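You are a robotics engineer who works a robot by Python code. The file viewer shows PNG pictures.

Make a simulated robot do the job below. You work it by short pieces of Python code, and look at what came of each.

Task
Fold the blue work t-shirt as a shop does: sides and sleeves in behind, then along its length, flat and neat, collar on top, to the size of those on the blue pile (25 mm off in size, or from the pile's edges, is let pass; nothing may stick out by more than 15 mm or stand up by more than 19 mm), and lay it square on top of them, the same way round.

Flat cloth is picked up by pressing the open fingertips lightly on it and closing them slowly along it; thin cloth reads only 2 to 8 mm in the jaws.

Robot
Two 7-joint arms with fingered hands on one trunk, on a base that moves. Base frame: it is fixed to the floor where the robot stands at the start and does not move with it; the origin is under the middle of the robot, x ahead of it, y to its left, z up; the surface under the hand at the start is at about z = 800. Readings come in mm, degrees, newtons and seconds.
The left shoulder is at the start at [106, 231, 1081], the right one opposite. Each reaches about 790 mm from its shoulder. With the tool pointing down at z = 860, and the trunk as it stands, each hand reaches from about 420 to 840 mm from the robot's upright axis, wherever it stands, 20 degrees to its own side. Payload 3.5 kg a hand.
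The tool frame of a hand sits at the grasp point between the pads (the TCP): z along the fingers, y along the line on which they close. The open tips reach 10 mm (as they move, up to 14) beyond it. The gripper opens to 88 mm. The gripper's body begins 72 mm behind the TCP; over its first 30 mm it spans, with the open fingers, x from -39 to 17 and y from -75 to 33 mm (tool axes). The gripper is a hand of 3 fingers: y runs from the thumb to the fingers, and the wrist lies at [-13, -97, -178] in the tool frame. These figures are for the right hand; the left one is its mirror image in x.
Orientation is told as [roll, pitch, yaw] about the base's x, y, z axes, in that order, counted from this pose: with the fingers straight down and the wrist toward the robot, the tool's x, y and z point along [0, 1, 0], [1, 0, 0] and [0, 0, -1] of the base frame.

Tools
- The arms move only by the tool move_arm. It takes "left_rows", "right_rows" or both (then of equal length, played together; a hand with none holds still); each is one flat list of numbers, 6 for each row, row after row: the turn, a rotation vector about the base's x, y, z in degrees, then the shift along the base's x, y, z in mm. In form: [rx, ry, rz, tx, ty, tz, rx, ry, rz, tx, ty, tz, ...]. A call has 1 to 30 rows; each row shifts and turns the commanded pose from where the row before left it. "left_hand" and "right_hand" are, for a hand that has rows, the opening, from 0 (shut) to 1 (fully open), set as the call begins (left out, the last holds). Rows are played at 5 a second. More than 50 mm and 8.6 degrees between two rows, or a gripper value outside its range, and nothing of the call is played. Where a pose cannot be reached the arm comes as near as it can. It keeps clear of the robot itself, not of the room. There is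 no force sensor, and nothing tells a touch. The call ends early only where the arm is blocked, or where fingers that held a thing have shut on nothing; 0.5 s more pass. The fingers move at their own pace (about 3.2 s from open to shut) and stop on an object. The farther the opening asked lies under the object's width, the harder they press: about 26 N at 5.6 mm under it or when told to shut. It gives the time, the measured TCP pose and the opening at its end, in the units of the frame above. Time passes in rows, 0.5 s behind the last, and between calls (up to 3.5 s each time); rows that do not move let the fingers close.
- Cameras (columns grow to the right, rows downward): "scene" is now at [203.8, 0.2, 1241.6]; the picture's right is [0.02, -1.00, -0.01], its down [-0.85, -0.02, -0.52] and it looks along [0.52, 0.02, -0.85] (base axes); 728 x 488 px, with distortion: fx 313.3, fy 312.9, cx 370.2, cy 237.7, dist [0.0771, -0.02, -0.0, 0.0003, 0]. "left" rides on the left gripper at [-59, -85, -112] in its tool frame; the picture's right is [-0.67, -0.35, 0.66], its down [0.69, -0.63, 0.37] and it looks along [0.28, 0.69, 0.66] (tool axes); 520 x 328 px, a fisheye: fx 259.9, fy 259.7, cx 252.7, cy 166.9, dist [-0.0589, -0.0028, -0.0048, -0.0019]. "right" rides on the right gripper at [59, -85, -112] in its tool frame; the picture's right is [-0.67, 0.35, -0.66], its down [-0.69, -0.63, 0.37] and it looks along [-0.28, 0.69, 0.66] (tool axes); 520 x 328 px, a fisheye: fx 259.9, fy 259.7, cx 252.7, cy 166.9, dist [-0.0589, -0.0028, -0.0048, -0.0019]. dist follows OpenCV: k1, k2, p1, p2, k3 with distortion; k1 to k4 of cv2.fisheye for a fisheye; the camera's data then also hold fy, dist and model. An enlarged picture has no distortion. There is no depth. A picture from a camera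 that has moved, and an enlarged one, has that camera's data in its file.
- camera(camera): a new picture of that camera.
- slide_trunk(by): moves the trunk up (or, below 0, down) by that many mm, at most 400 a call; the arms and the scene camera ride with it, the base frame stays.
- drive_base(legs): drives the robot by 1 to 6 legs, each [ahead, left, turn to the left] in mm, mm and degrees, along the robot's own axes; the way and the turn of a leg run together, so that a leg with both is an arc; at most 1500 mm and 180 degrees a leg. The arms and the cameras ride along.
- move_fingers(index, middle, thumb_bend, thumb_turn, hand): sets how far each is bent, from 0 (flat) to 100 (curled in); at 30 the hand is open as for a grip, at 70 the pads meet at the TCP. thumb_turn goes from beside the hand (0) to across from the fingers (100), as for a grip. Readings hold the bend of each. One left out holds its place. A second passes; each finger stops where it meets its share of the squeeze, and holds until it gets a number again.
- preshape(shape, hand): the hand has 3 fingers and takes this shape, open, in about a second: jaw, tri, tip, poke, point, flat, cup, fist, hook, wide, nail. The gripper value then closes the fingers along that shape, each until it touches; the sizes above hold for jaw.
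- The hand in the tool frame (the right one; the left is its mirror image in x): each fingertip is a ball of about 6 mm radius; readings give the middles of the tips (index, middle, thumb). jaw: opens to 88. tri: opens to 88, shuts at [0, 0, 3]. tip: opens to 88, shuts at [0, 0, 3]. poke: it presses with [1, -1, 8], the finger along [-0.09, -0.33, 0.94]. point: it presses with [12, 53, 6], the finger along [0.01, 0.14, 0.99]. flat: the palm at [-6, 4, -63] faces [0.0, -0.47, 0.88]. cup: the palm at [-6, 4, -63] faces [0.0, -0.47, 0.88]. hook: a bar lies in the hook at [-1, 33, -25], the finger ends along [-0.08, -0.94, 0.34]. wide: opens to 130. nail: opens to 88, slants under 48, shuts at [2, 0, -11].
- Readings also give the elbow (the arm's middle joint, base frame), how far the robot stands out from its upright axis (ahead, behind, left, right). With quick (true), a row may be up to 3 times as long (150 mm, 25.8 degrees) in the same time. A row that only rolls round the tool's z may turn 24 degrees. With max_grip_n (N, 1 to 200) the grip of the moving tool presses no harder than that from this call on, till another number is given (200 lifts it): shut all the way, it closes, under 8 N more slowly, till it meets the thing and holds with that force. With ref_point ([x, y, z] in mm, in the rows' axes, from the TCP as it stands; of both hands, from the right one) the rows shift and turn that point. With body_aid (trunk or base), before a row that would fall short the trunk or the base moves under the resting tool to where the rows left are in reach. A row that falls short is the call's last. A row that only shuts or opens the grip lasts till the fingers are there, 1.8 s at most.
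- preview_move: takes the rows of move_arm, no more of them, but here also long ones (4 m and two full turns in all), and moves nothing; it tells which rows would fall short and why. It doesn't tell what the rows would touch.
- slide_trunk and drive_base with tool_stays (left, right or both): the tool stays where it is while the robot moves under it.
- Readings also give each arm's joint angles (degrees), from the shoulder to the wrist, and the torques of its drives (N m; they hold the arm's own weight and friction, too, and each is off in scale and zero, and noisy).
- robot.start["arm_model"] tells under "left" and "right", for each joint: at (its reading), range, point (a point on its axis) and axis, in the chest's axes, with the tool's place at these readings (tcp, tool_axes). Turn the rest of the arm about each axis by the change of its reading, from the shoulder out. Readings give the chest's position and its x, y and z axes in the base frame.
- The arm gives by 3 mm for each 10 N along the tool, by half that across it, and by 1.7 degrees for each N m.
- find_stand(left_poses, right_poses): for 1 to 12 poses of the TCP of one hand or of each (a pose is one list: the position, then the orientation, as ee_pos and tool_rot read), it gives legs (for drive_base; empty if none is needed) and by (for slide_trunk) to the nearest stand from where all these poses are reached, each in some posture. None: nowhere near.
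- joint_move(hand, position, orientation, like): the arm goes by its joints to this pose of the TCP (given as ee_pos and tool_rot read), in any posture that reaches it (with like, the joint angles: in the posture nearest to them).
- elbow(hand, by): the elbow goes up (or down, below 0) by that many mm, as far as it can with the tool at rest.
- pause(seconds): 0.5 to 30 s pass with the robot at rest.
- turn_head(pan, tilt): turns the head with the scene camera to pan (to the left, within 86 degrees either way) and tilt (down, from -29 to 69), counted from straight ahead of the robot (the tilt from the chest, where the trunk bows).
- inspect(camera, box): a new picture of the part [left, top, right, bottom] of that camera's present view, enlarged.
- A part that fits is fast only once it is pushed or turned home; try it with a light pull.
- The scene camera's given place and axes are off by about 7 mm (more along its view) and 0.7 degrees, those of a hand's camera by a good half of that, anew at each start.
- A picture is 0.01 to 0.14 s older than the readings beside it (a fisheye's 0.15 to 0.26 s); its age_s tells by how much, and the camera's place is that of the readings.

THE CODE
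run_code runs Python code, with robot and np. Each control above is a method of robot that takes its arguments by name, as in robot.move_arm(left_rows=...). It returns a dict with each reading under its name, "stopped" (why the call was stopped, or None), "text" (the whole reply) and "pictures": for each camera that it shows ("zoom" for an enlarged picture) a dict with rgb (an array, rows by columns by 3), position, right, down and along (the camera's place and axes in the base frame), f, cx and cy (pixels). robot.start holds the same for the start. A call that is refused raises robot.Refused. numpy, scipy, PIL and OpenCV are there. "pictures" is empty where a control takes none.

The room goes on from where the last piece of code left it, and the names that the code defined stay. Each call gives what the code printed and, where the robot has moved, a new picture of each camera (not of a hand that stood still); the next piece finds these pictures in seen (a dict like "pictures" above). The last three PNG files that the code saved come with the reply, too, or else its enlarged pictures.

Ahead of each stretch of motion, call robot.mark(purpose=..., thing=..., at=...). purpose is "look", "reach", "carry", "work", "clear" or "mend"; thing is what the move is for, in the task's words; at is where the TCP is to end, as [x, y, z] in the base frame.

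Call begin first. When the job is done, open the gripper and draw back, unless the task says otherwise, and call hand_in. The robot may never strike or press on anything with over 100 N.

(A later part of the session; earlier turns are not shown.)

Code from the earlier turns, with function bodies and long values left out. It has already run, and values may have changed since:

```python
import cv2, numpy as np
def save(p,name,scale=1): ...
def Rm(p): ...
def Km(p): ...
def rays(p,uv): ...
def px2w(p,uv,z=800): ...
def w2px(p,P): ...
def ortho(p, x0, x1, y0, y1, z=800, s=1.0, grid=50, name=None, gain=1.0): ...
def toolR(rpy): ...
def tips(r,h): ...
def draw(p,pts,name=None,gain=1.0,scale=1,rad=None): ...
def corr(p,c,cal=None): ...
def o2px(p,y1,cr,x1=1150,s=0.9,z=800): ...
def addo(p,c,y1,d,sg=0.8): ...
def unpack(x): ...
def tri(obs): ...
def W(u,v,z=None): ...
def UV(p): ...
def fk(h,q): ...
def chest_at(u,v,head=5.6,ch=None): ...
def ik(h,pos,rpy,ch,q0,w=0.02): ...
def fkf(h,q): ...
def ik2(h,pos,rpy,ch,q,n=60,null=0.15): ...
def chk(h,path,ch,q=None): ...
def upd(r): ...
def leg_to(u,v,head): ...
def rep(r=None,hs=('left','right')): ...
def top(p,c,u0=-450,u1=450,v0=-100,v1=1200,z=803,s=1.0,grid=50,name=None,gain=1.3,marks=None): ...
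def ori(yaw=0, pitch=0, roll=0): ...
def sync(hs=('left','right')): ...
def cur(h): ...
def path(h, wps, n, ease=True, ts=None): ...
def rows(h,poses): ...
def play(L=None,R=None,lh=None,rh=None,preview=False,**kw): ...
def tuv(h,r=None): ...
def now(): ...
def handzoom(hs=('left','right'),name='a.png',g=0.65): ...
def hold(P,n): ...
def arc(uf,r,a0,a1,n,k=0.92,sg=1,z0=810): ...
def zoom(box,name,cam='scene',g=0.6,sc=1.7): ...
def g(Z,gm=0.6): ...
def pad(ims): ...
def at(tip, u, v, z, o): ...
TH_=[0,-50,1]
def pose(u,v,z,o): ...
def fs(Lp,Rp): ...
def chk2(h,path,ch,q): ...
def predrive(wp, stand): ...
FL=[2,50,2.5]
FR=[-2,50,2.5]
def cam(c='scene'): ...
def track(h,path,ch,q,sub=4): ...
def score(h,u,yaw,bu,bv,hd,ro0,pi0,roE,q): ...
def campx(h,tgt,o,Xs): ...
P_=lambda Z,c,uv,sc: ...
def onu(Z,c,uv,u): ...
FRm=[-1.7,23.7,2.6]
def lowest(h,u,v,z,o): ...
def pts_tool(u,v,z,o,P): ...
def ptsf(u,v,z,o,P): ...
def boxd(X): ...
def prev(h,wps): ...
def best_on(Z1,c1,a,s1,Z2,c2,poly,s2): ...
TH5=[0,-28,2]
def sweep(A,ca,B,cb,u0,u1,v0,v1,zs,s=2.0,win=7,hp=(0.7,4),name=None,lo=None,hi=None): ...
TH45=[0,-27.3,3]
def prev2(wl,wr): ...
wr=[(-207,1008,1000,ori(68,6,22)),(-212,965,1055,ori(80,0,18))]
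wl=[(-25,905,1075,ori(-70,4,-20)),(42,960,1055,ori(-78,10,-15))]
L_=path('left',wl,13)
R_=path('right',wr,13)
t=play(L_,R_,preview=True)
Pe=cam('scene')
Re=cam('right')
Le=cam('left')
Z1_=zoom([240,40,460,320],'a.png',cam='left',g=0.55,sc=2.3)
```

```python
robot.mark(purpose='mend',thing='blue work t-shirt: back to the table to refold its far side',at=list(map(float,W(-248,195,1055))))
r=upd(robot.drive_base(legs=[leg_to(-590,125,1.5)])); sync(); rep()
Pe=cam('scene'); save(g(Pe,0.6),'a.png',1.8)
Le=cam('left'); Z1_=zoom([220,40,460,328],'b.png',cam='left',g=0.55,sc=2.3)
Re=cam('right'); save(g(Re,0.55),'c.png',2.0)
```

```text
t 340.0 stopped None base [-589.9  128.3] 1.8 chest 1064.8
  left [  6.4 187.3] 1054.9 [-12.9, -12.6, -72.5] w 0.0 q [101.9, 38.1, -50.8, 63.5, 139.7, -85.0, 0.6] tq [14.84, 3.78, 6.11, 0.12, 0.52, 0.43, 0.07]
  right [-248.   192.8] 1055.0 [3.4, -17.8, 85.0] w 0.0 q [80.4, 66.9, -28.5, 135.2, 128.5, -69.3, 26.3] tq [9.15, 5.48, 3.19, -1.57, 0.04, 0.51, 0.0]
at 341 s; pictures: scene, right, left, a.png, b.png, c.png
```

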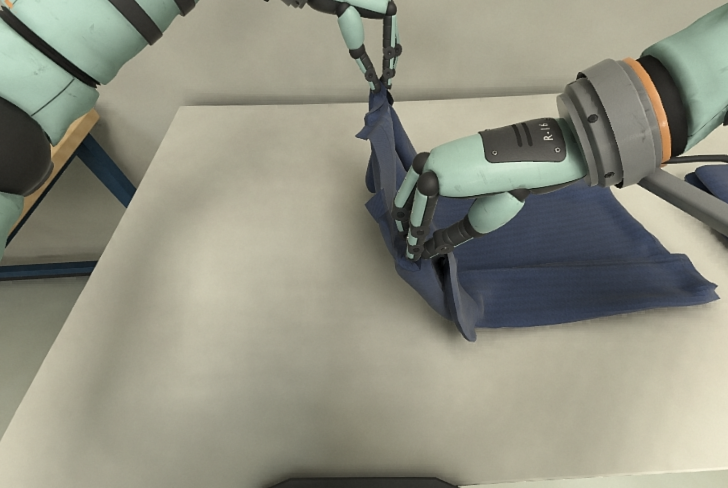

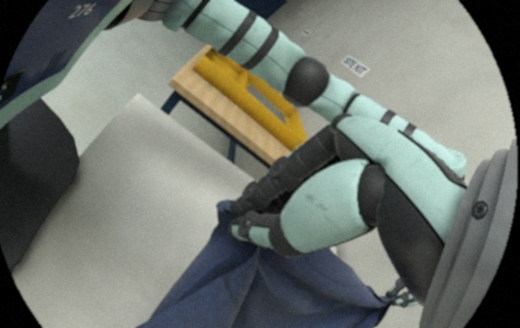

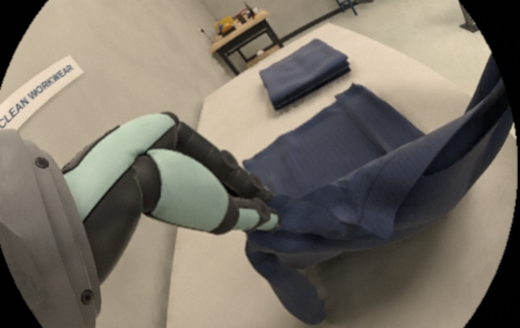

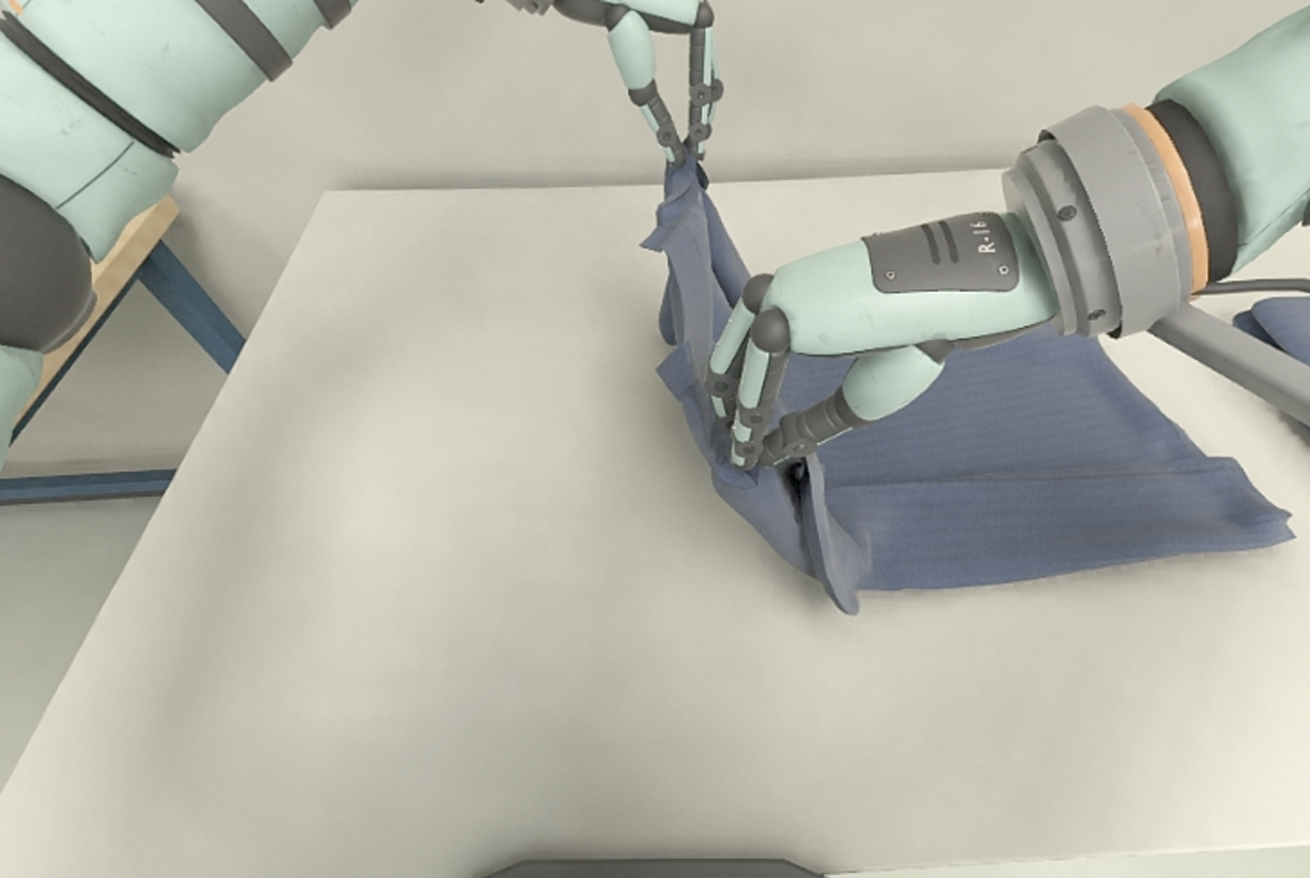

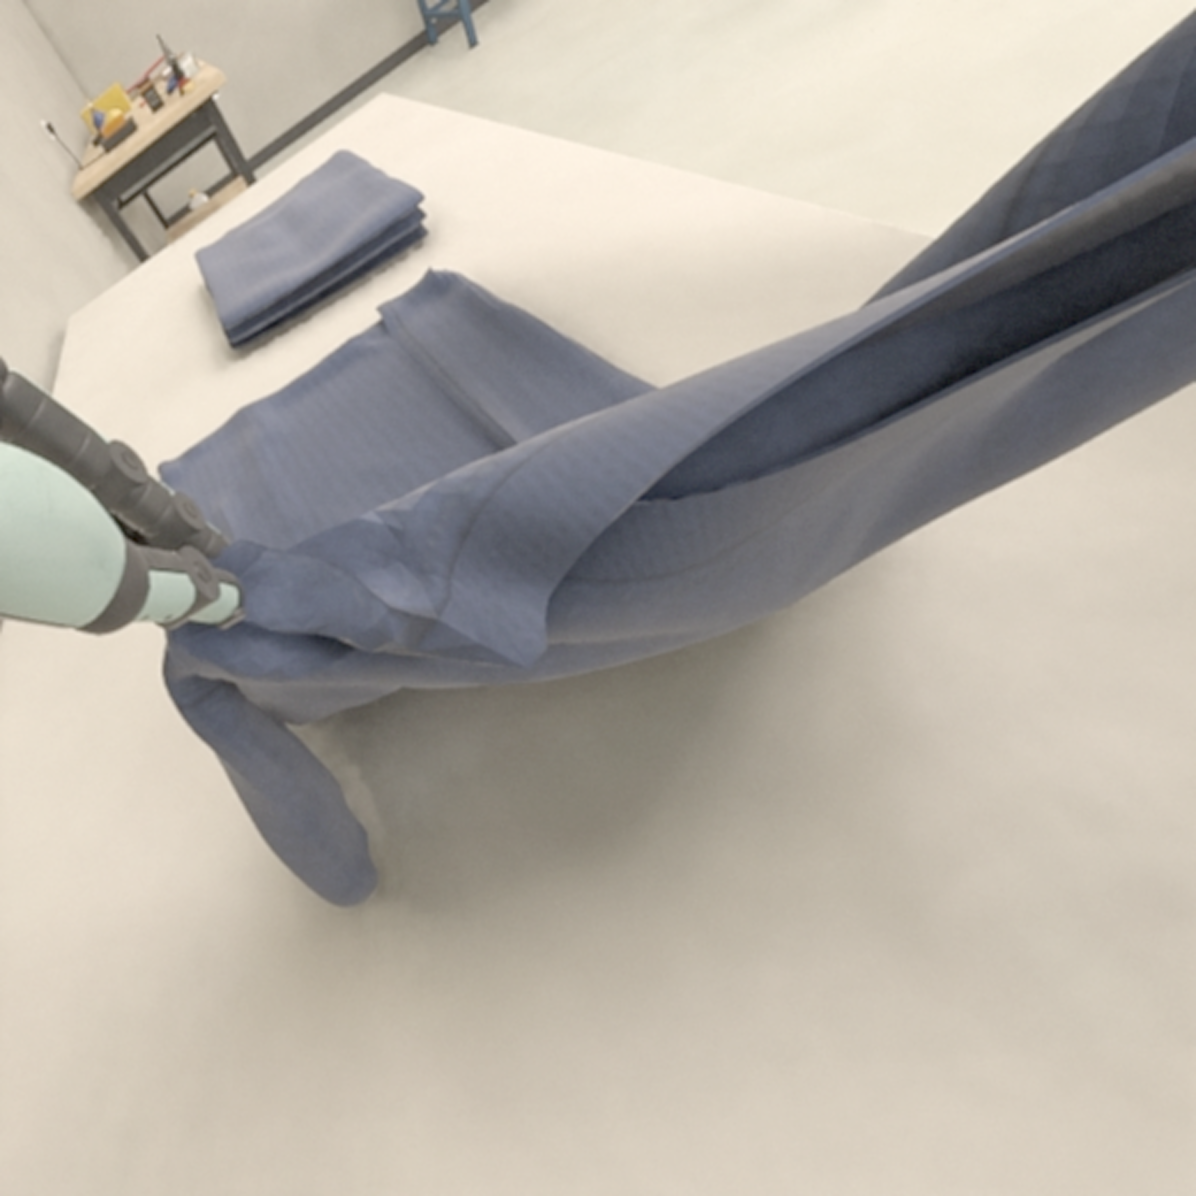

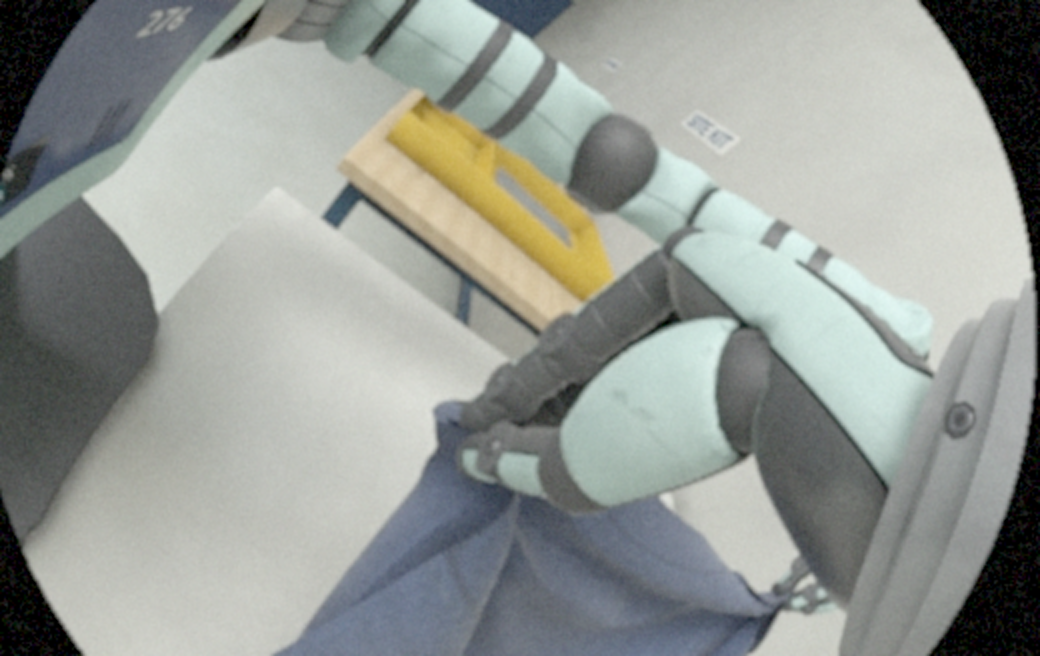

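```python
print(UV(px2w(corr(Pe,'scene'),[(718,298)],803)[0]),UV(px2w(corr(Pe,'scene'),[(610,187)],803)[0]))
wl=[(100,185,1068,ori(-72,-10,-15)),(92,150,985,ori(-74,-8,-18)),(52,85,890,ori(-78,2,-24)),(22,15,820,ori(-80,8,-30))]
wr=[(-158,190,1068,ori(80,0,16)),(-168,155,985,ori(82,0,14)),(-212,90,890,ori(84,0,10)),(-245,18,820,ori(85,0,5))]
ts=[0.24,0.48,0.76,1]
L_=path('left',wl,22,ts=ts); R_=path('right',wr,22,ts=ts)
print([round(float(np.linalg.norm(a[0]-b[0]))) for a,b in zip(L_,R_)])
t=play(L_,R_,preview=True)
```

```text
[-196.   687.3] [ 46.6 656. ]
[255, 255, 256, 257, 258, 258, 258, 258, 259, 260, 260, 261, 262, 263, 264, 264, 265, 265, 266, 266, 267, 267]
left_rows 22 max step 27.9 4.2
right_rows 22 max step 27.9 1.0
every row is in reach
left fingertips at the last pose, as now bent (base frame): [[653.0, 50.0, 820.0], [667.0, 53.0, 816.0], [654.0, 61.0, 814.0]]
right fingertips at the last pose, as now bent (base frame): [[388.0, 30.0, 817.0], [402.0, 27.0, 817.0], [394.0, 20.0, 817.0]]
at 341 s; pictures: scene
```

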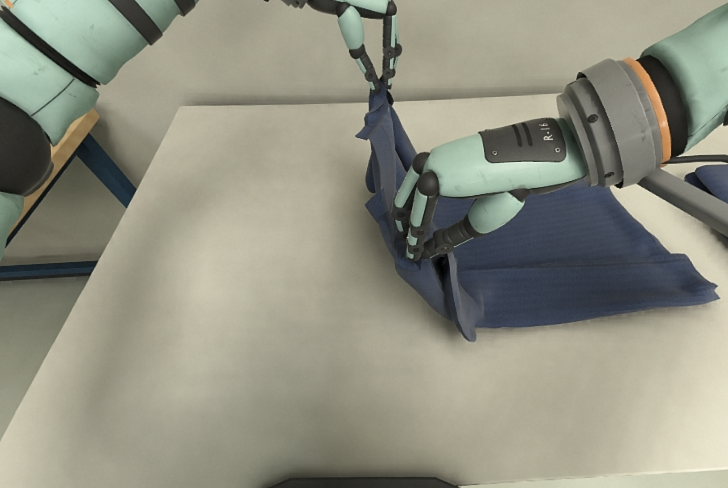

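```python
wl=[(128,185,1066,ori(-70,-16,-15)),(122,145,985,ori(-72,-14,-18)),(88,70,900,ori(-76,-4,-24)),(62,12,858,ori(-80,4,-28))]
wr=[(-130,190,1066,ori(80,0,16)),(-138,150,985,ori(82,0,14)),(-176,74,900,ori(84,0,10)),(-206,15,858,ori(85,0,5))]
ts=[0.28,0.52,0.8,1]
L_=path('left',wl,22,ts=ts); R_=path('right',wr,22,ts=ts)
t=play(L_,R_,preview=True)
if 'every row' in t['text']:
    robot.mark(purpose='mend',thing='blue work t-shirt: lay it face down on the table',at=list(map(float,W(-206,15,815))))
    r=play(L_,R_)
    Pe=cam('scene'); save(g(Pe,0.6),'a.png',1.8)
    Le=cam('left'); save(g(Le,0.6),'b.png',2.4)
    Re=cam('right'); save(g(Re,0.55),'c.png',2.0)
```

```text
left_rows 22 max step 27.2 5.0
right_rows 22 max step 27.3 1.1
every row is in reach
left fingertips at the last pose, as now bent (base frame): [[693.0, 57.0, 857.0], [708.0, 61.0, 854.0], [694.0, 68.0, 851.0]]
right fingertips at the last pose, as now bent (base frame): [[427.0, 37.0, 854.0], [441.0, 34.0, 855.0], [432.0, 27.0, 854.0]]
t 346.3 stopped None base [-589.9  128.3] 1.8 chest 1064.2
  left [61.7 12.3] 858.2 [-8.9, -26.9, -73.4] w 0.0 q [68.9, 44.9, -34.5, 56.4, 145.9, -85.4, -41.8] tq [13.61, 6.75, 5.35, 1.98, 0.69, 0.38, 0.06]
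  right [-205.9   15.6] 858.3 [0.3, -5.0, 90.6] w 0.0 q [81.4, 24.6, -61.3, 111.1, 88.0, -73.7, 29.7] tq [11.82, 2.67, 4.16, 1.63, 0.15, 0.46, 0.01]
   left meas-cmd [-0.3 -0.3  0.2] tips [[-5.8, 4.6, 4.2], [8.9, 3.2, 5.1], [-1.7, -8.4, 4.4]]
   right meas-cmd [ 0.2 -0.6  0.3] tips [[5.3, 3.0, 3.7], [-8.6, 0.0, 3.8], [-0.2, -8.2, 3.1]]
at 346 s; pictures: scene, right, left, a.png, b.png, c.png
```

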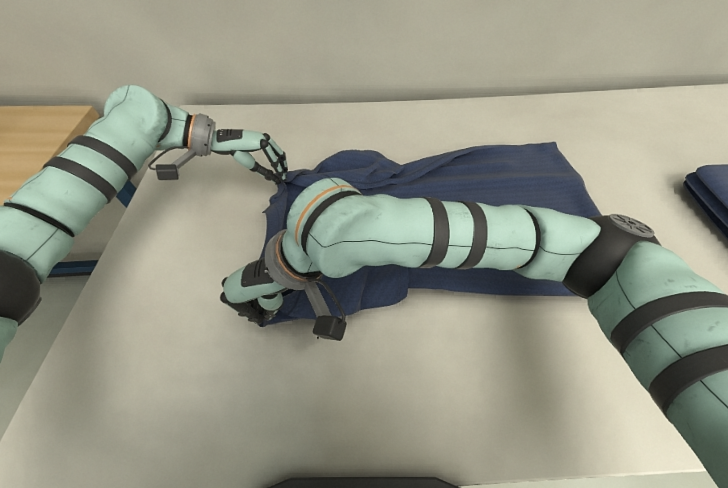

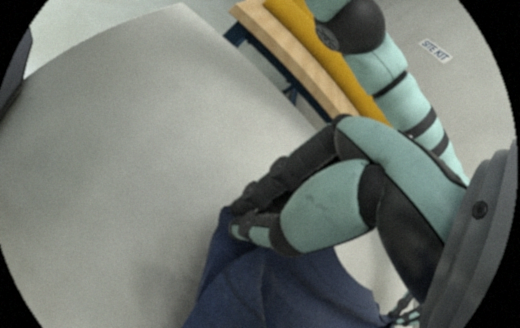

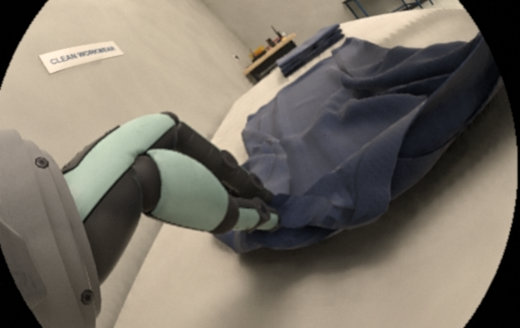

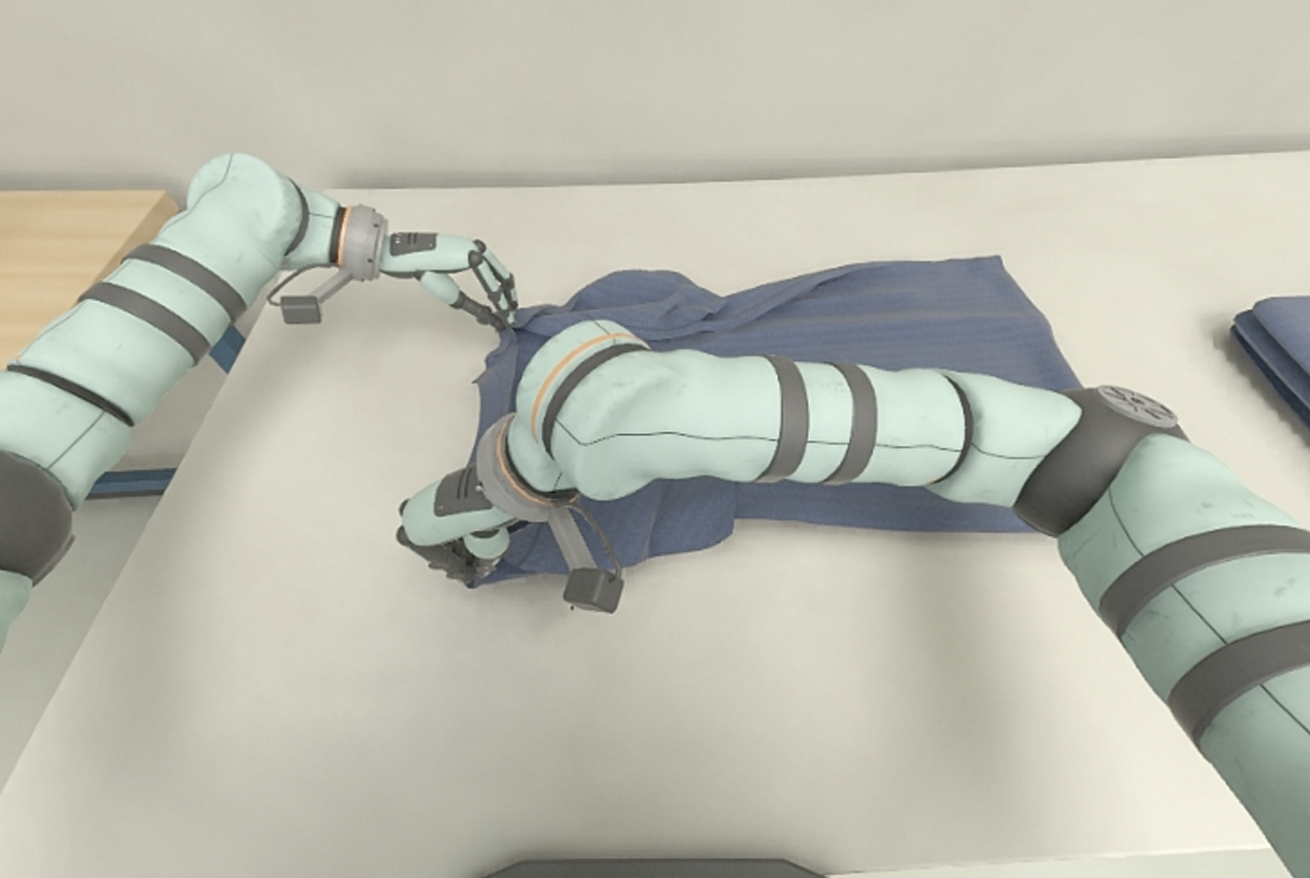

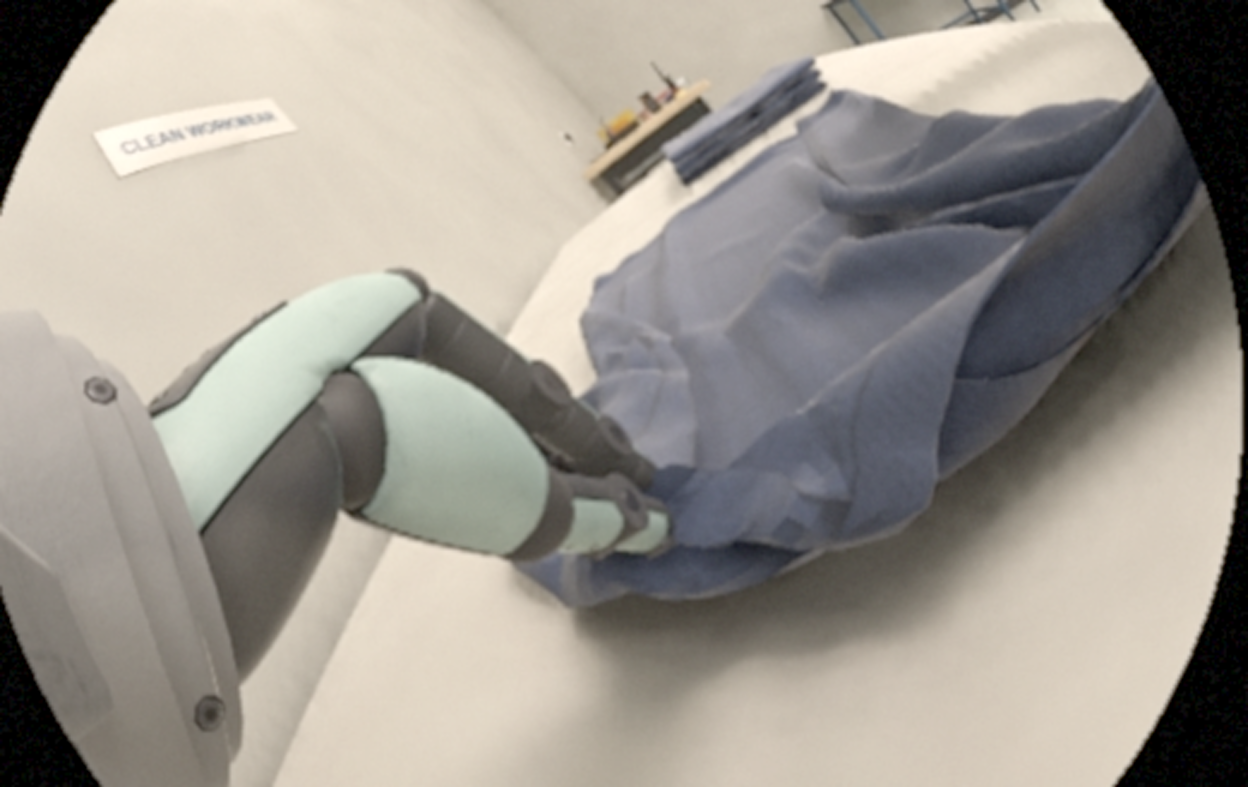

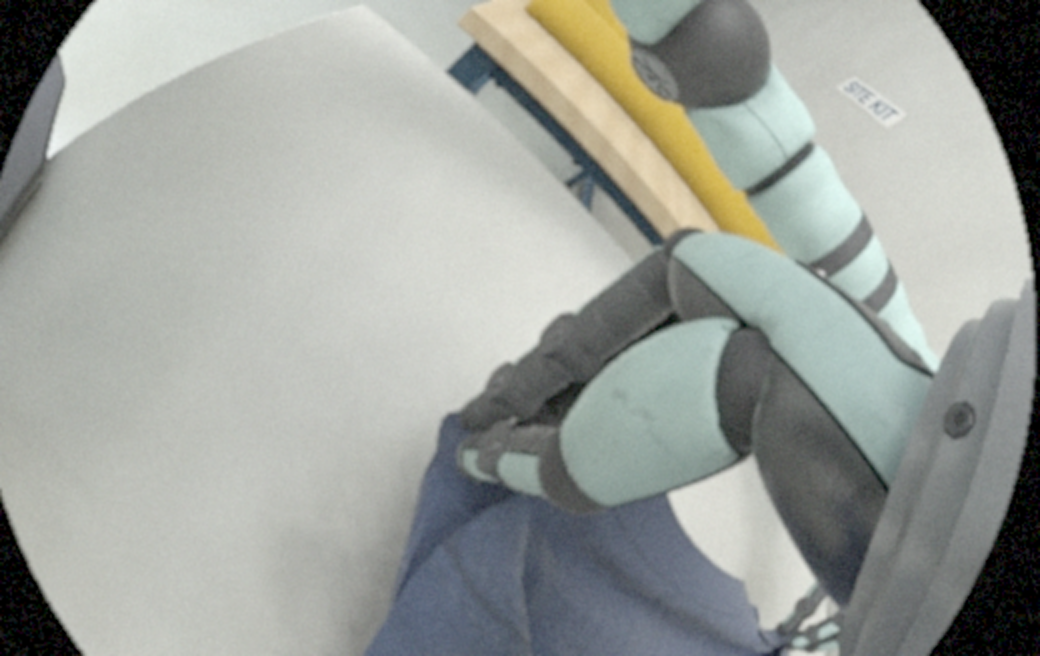

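```python
import inspect as _i
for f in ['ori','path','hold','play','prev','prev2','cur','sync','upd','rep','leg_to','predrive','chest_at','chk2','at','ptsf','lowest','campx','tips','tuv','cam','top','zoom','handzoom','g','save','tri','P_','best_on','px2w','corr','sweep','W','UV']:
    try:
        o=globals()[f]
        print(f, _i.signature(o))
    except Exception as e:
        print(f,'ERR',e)
print(TH_,TH45,TH5,FRm,FL,FR)
rep()
p=cam('scene')
print(type(p), p.keys() if isinstance(p,dict) else '')
```

```text
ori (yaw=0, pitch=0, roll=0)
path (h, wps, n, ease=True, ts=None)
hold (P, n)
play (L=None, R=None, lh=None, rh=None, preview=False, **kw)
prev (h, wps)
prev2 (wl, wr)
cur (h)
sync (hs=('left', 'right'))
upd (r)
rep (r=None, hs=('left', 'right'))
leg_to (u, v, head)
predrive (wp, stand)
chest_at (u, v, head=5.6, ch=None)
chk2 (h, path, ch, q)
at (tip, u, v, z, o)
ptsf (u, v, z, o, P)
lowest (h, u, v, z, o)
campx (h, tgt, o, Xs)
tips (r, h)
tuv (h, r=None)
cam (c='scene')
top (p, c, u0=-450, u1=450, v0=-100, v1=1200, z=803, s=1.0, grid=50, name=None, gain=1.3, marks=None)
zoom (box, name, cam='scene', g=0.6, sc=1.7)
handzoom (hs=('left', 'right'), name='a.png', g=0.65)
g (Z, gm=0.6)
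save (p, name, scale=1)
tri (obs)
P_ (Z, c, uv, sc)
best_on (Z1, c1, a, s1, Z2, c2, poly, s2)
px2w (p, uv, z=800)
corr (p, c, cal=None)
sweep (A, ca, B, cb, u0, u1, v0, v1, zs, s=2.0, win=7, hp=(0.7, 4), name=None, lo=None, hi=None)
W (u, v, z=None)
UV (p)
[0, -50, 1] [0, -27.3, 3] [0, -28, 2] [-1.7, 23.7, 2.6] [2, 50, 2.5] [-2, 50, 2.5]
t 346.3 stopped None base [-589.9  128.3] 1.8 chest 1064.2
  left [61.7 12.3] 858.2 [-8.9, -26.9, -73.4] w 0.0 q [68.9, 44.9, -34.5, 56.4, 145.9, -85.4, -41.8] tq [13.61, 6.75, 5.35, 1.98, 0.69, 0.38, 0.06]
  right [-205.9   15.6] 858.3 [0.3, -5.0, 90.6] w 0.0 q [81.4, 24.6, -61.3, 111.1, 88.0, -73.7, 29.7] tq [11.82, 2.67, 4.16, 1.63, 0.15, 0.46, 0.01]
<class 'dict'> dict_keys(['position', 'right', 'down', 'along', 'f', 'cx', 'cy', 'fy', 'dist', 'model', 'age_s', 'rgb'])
at 346 s; pictures: none, as the robot has not moved
```

```python
p=cam('scene')
save(p,'s.png',2)
top(p,'scene',-420,420,-250,900,z=805,s=1.3,name='t.png')
```

```text
at 346 s; pictures: s.png, t.png
```

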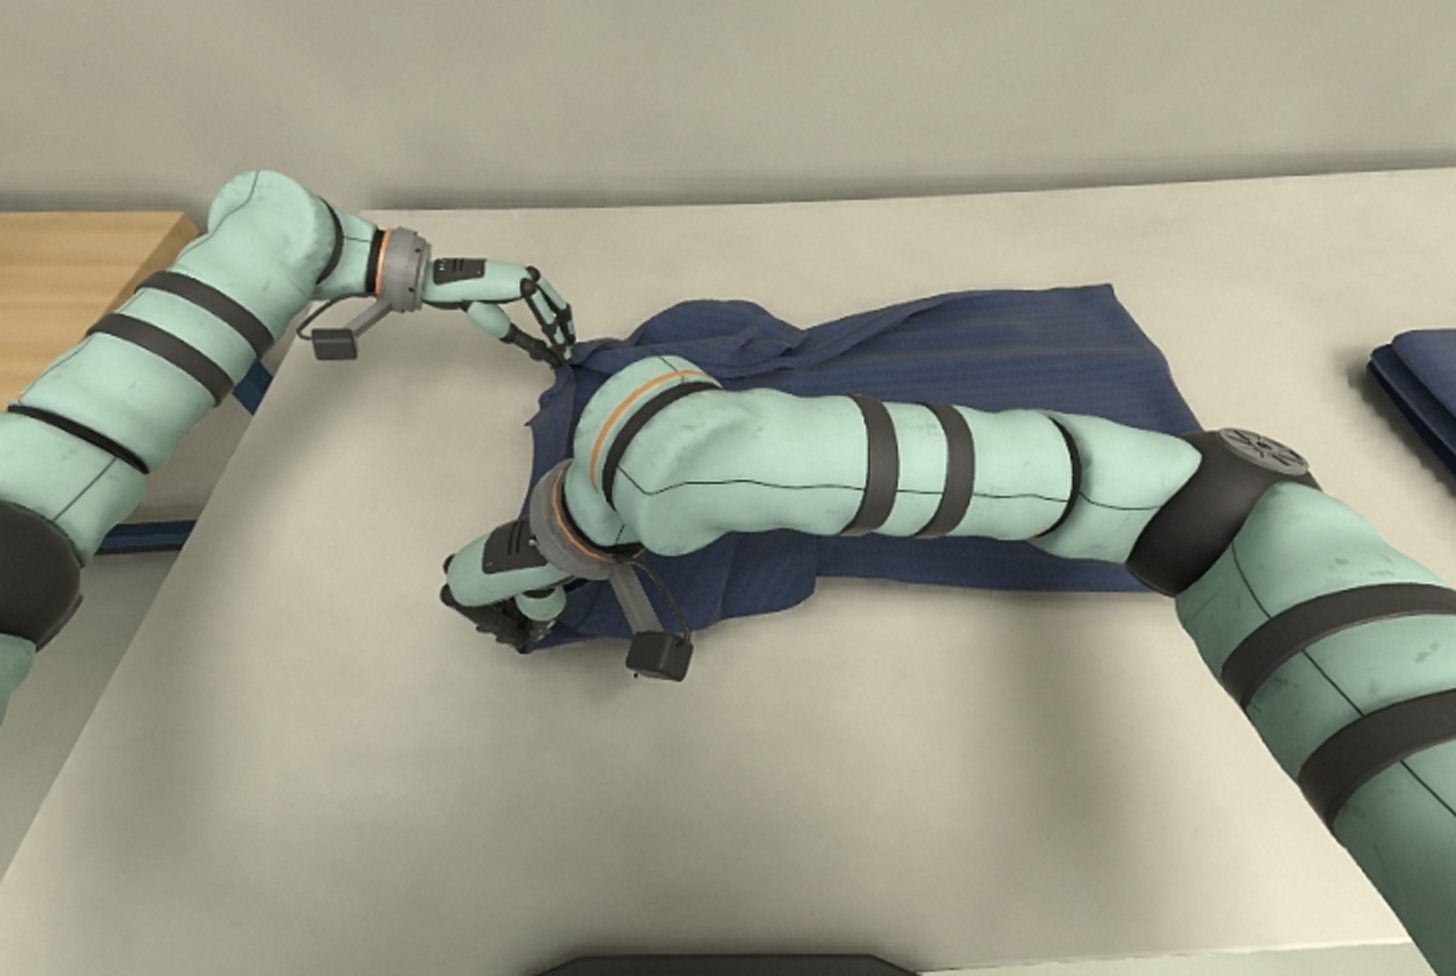

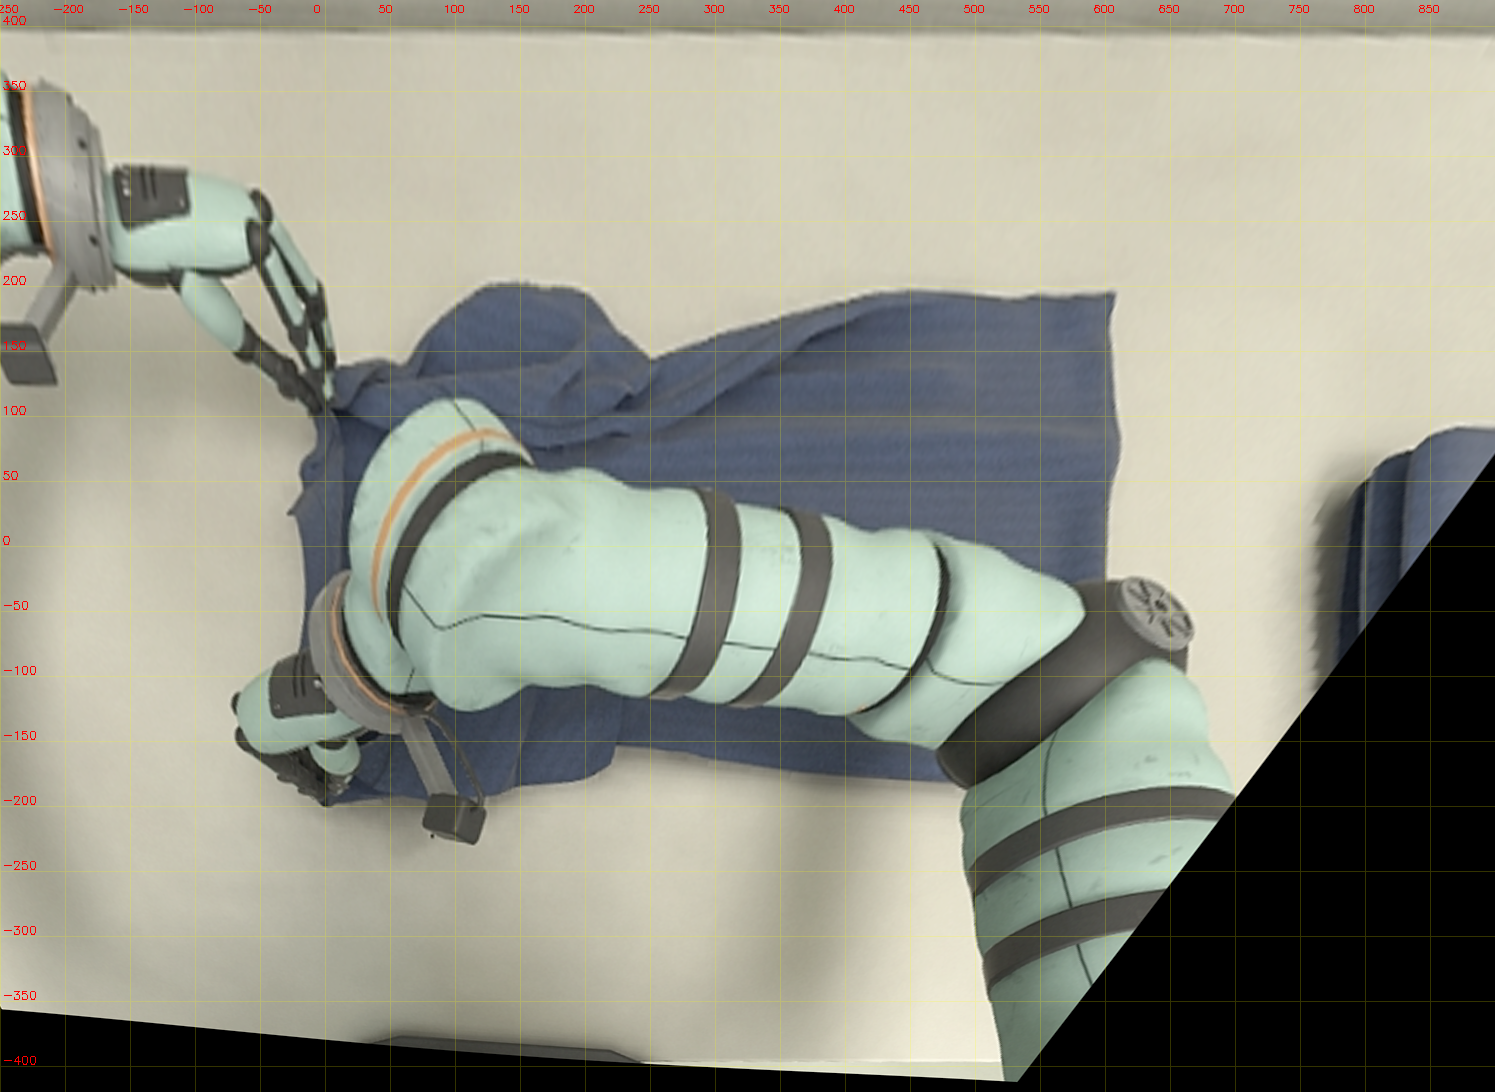

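```python
pl=cam('left'); pr=cam('right')
save(np.vstack([g(pl,0.7),g(pr,0.7)]),'a.png',2.2)
Z=zoom([240,120,460,340],'z.png',sc=1.7)
```

```text
at 346 s; pictures: a.png, z.png
```

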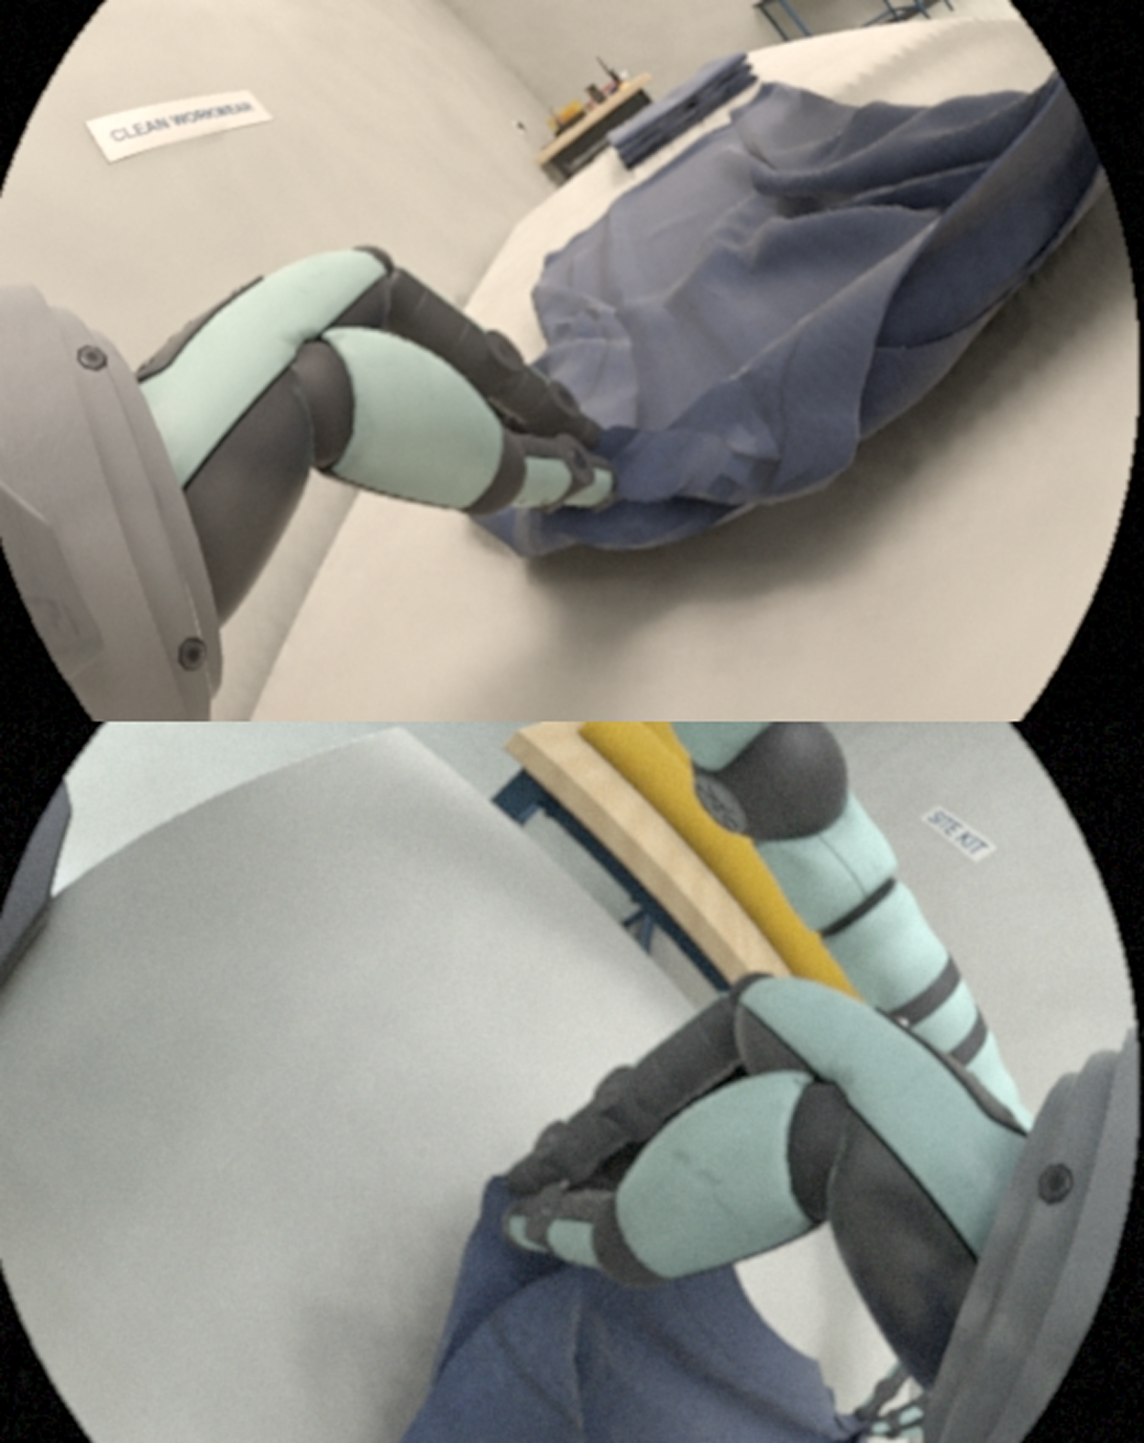

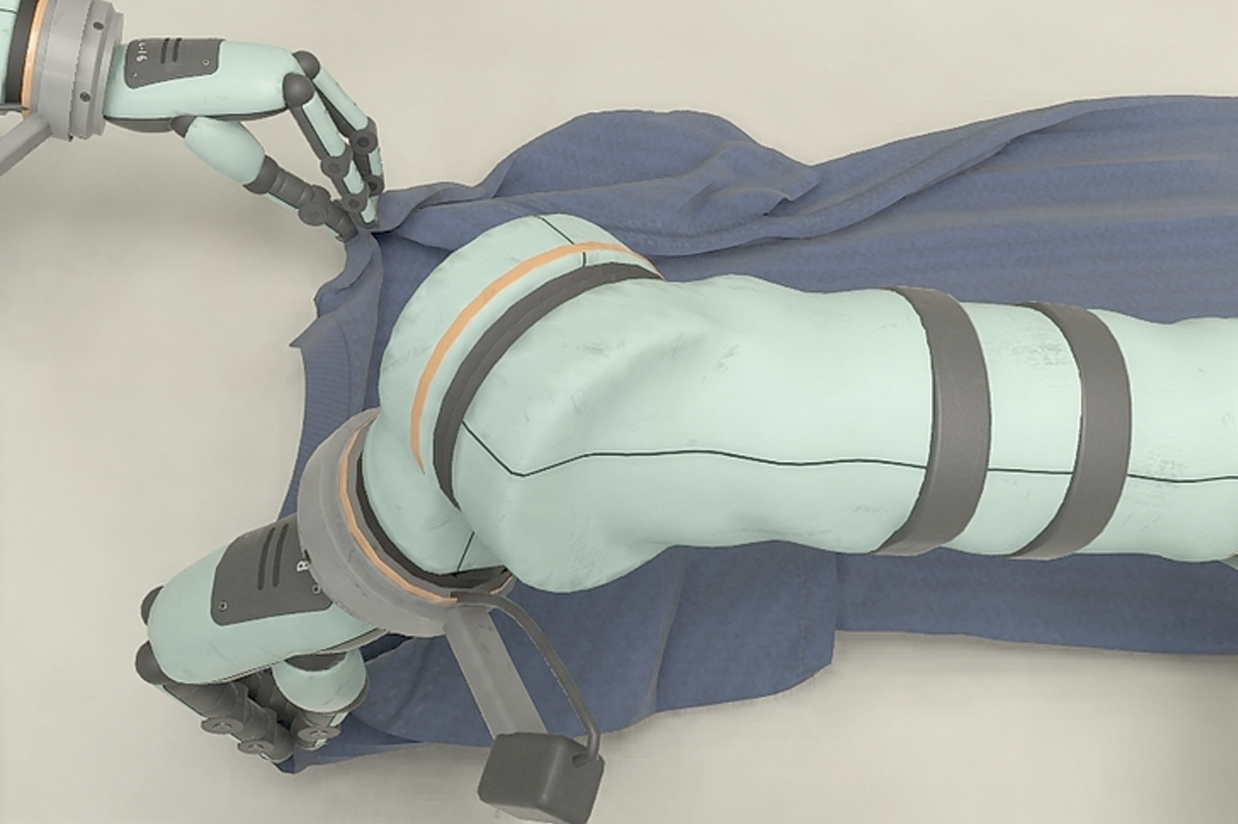

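```python
Z=zoom([480,125,640,235],'z.png',sc=1.9)
Z2=zoom([330,125,500,225],'z2.png',sc=1.9)
Z3=zoom([250,20,420,130],'z3.png',cam='left',sc=2.4)
```

```text
at 346 s; pictures: z.png, z2.png, z3.png
```

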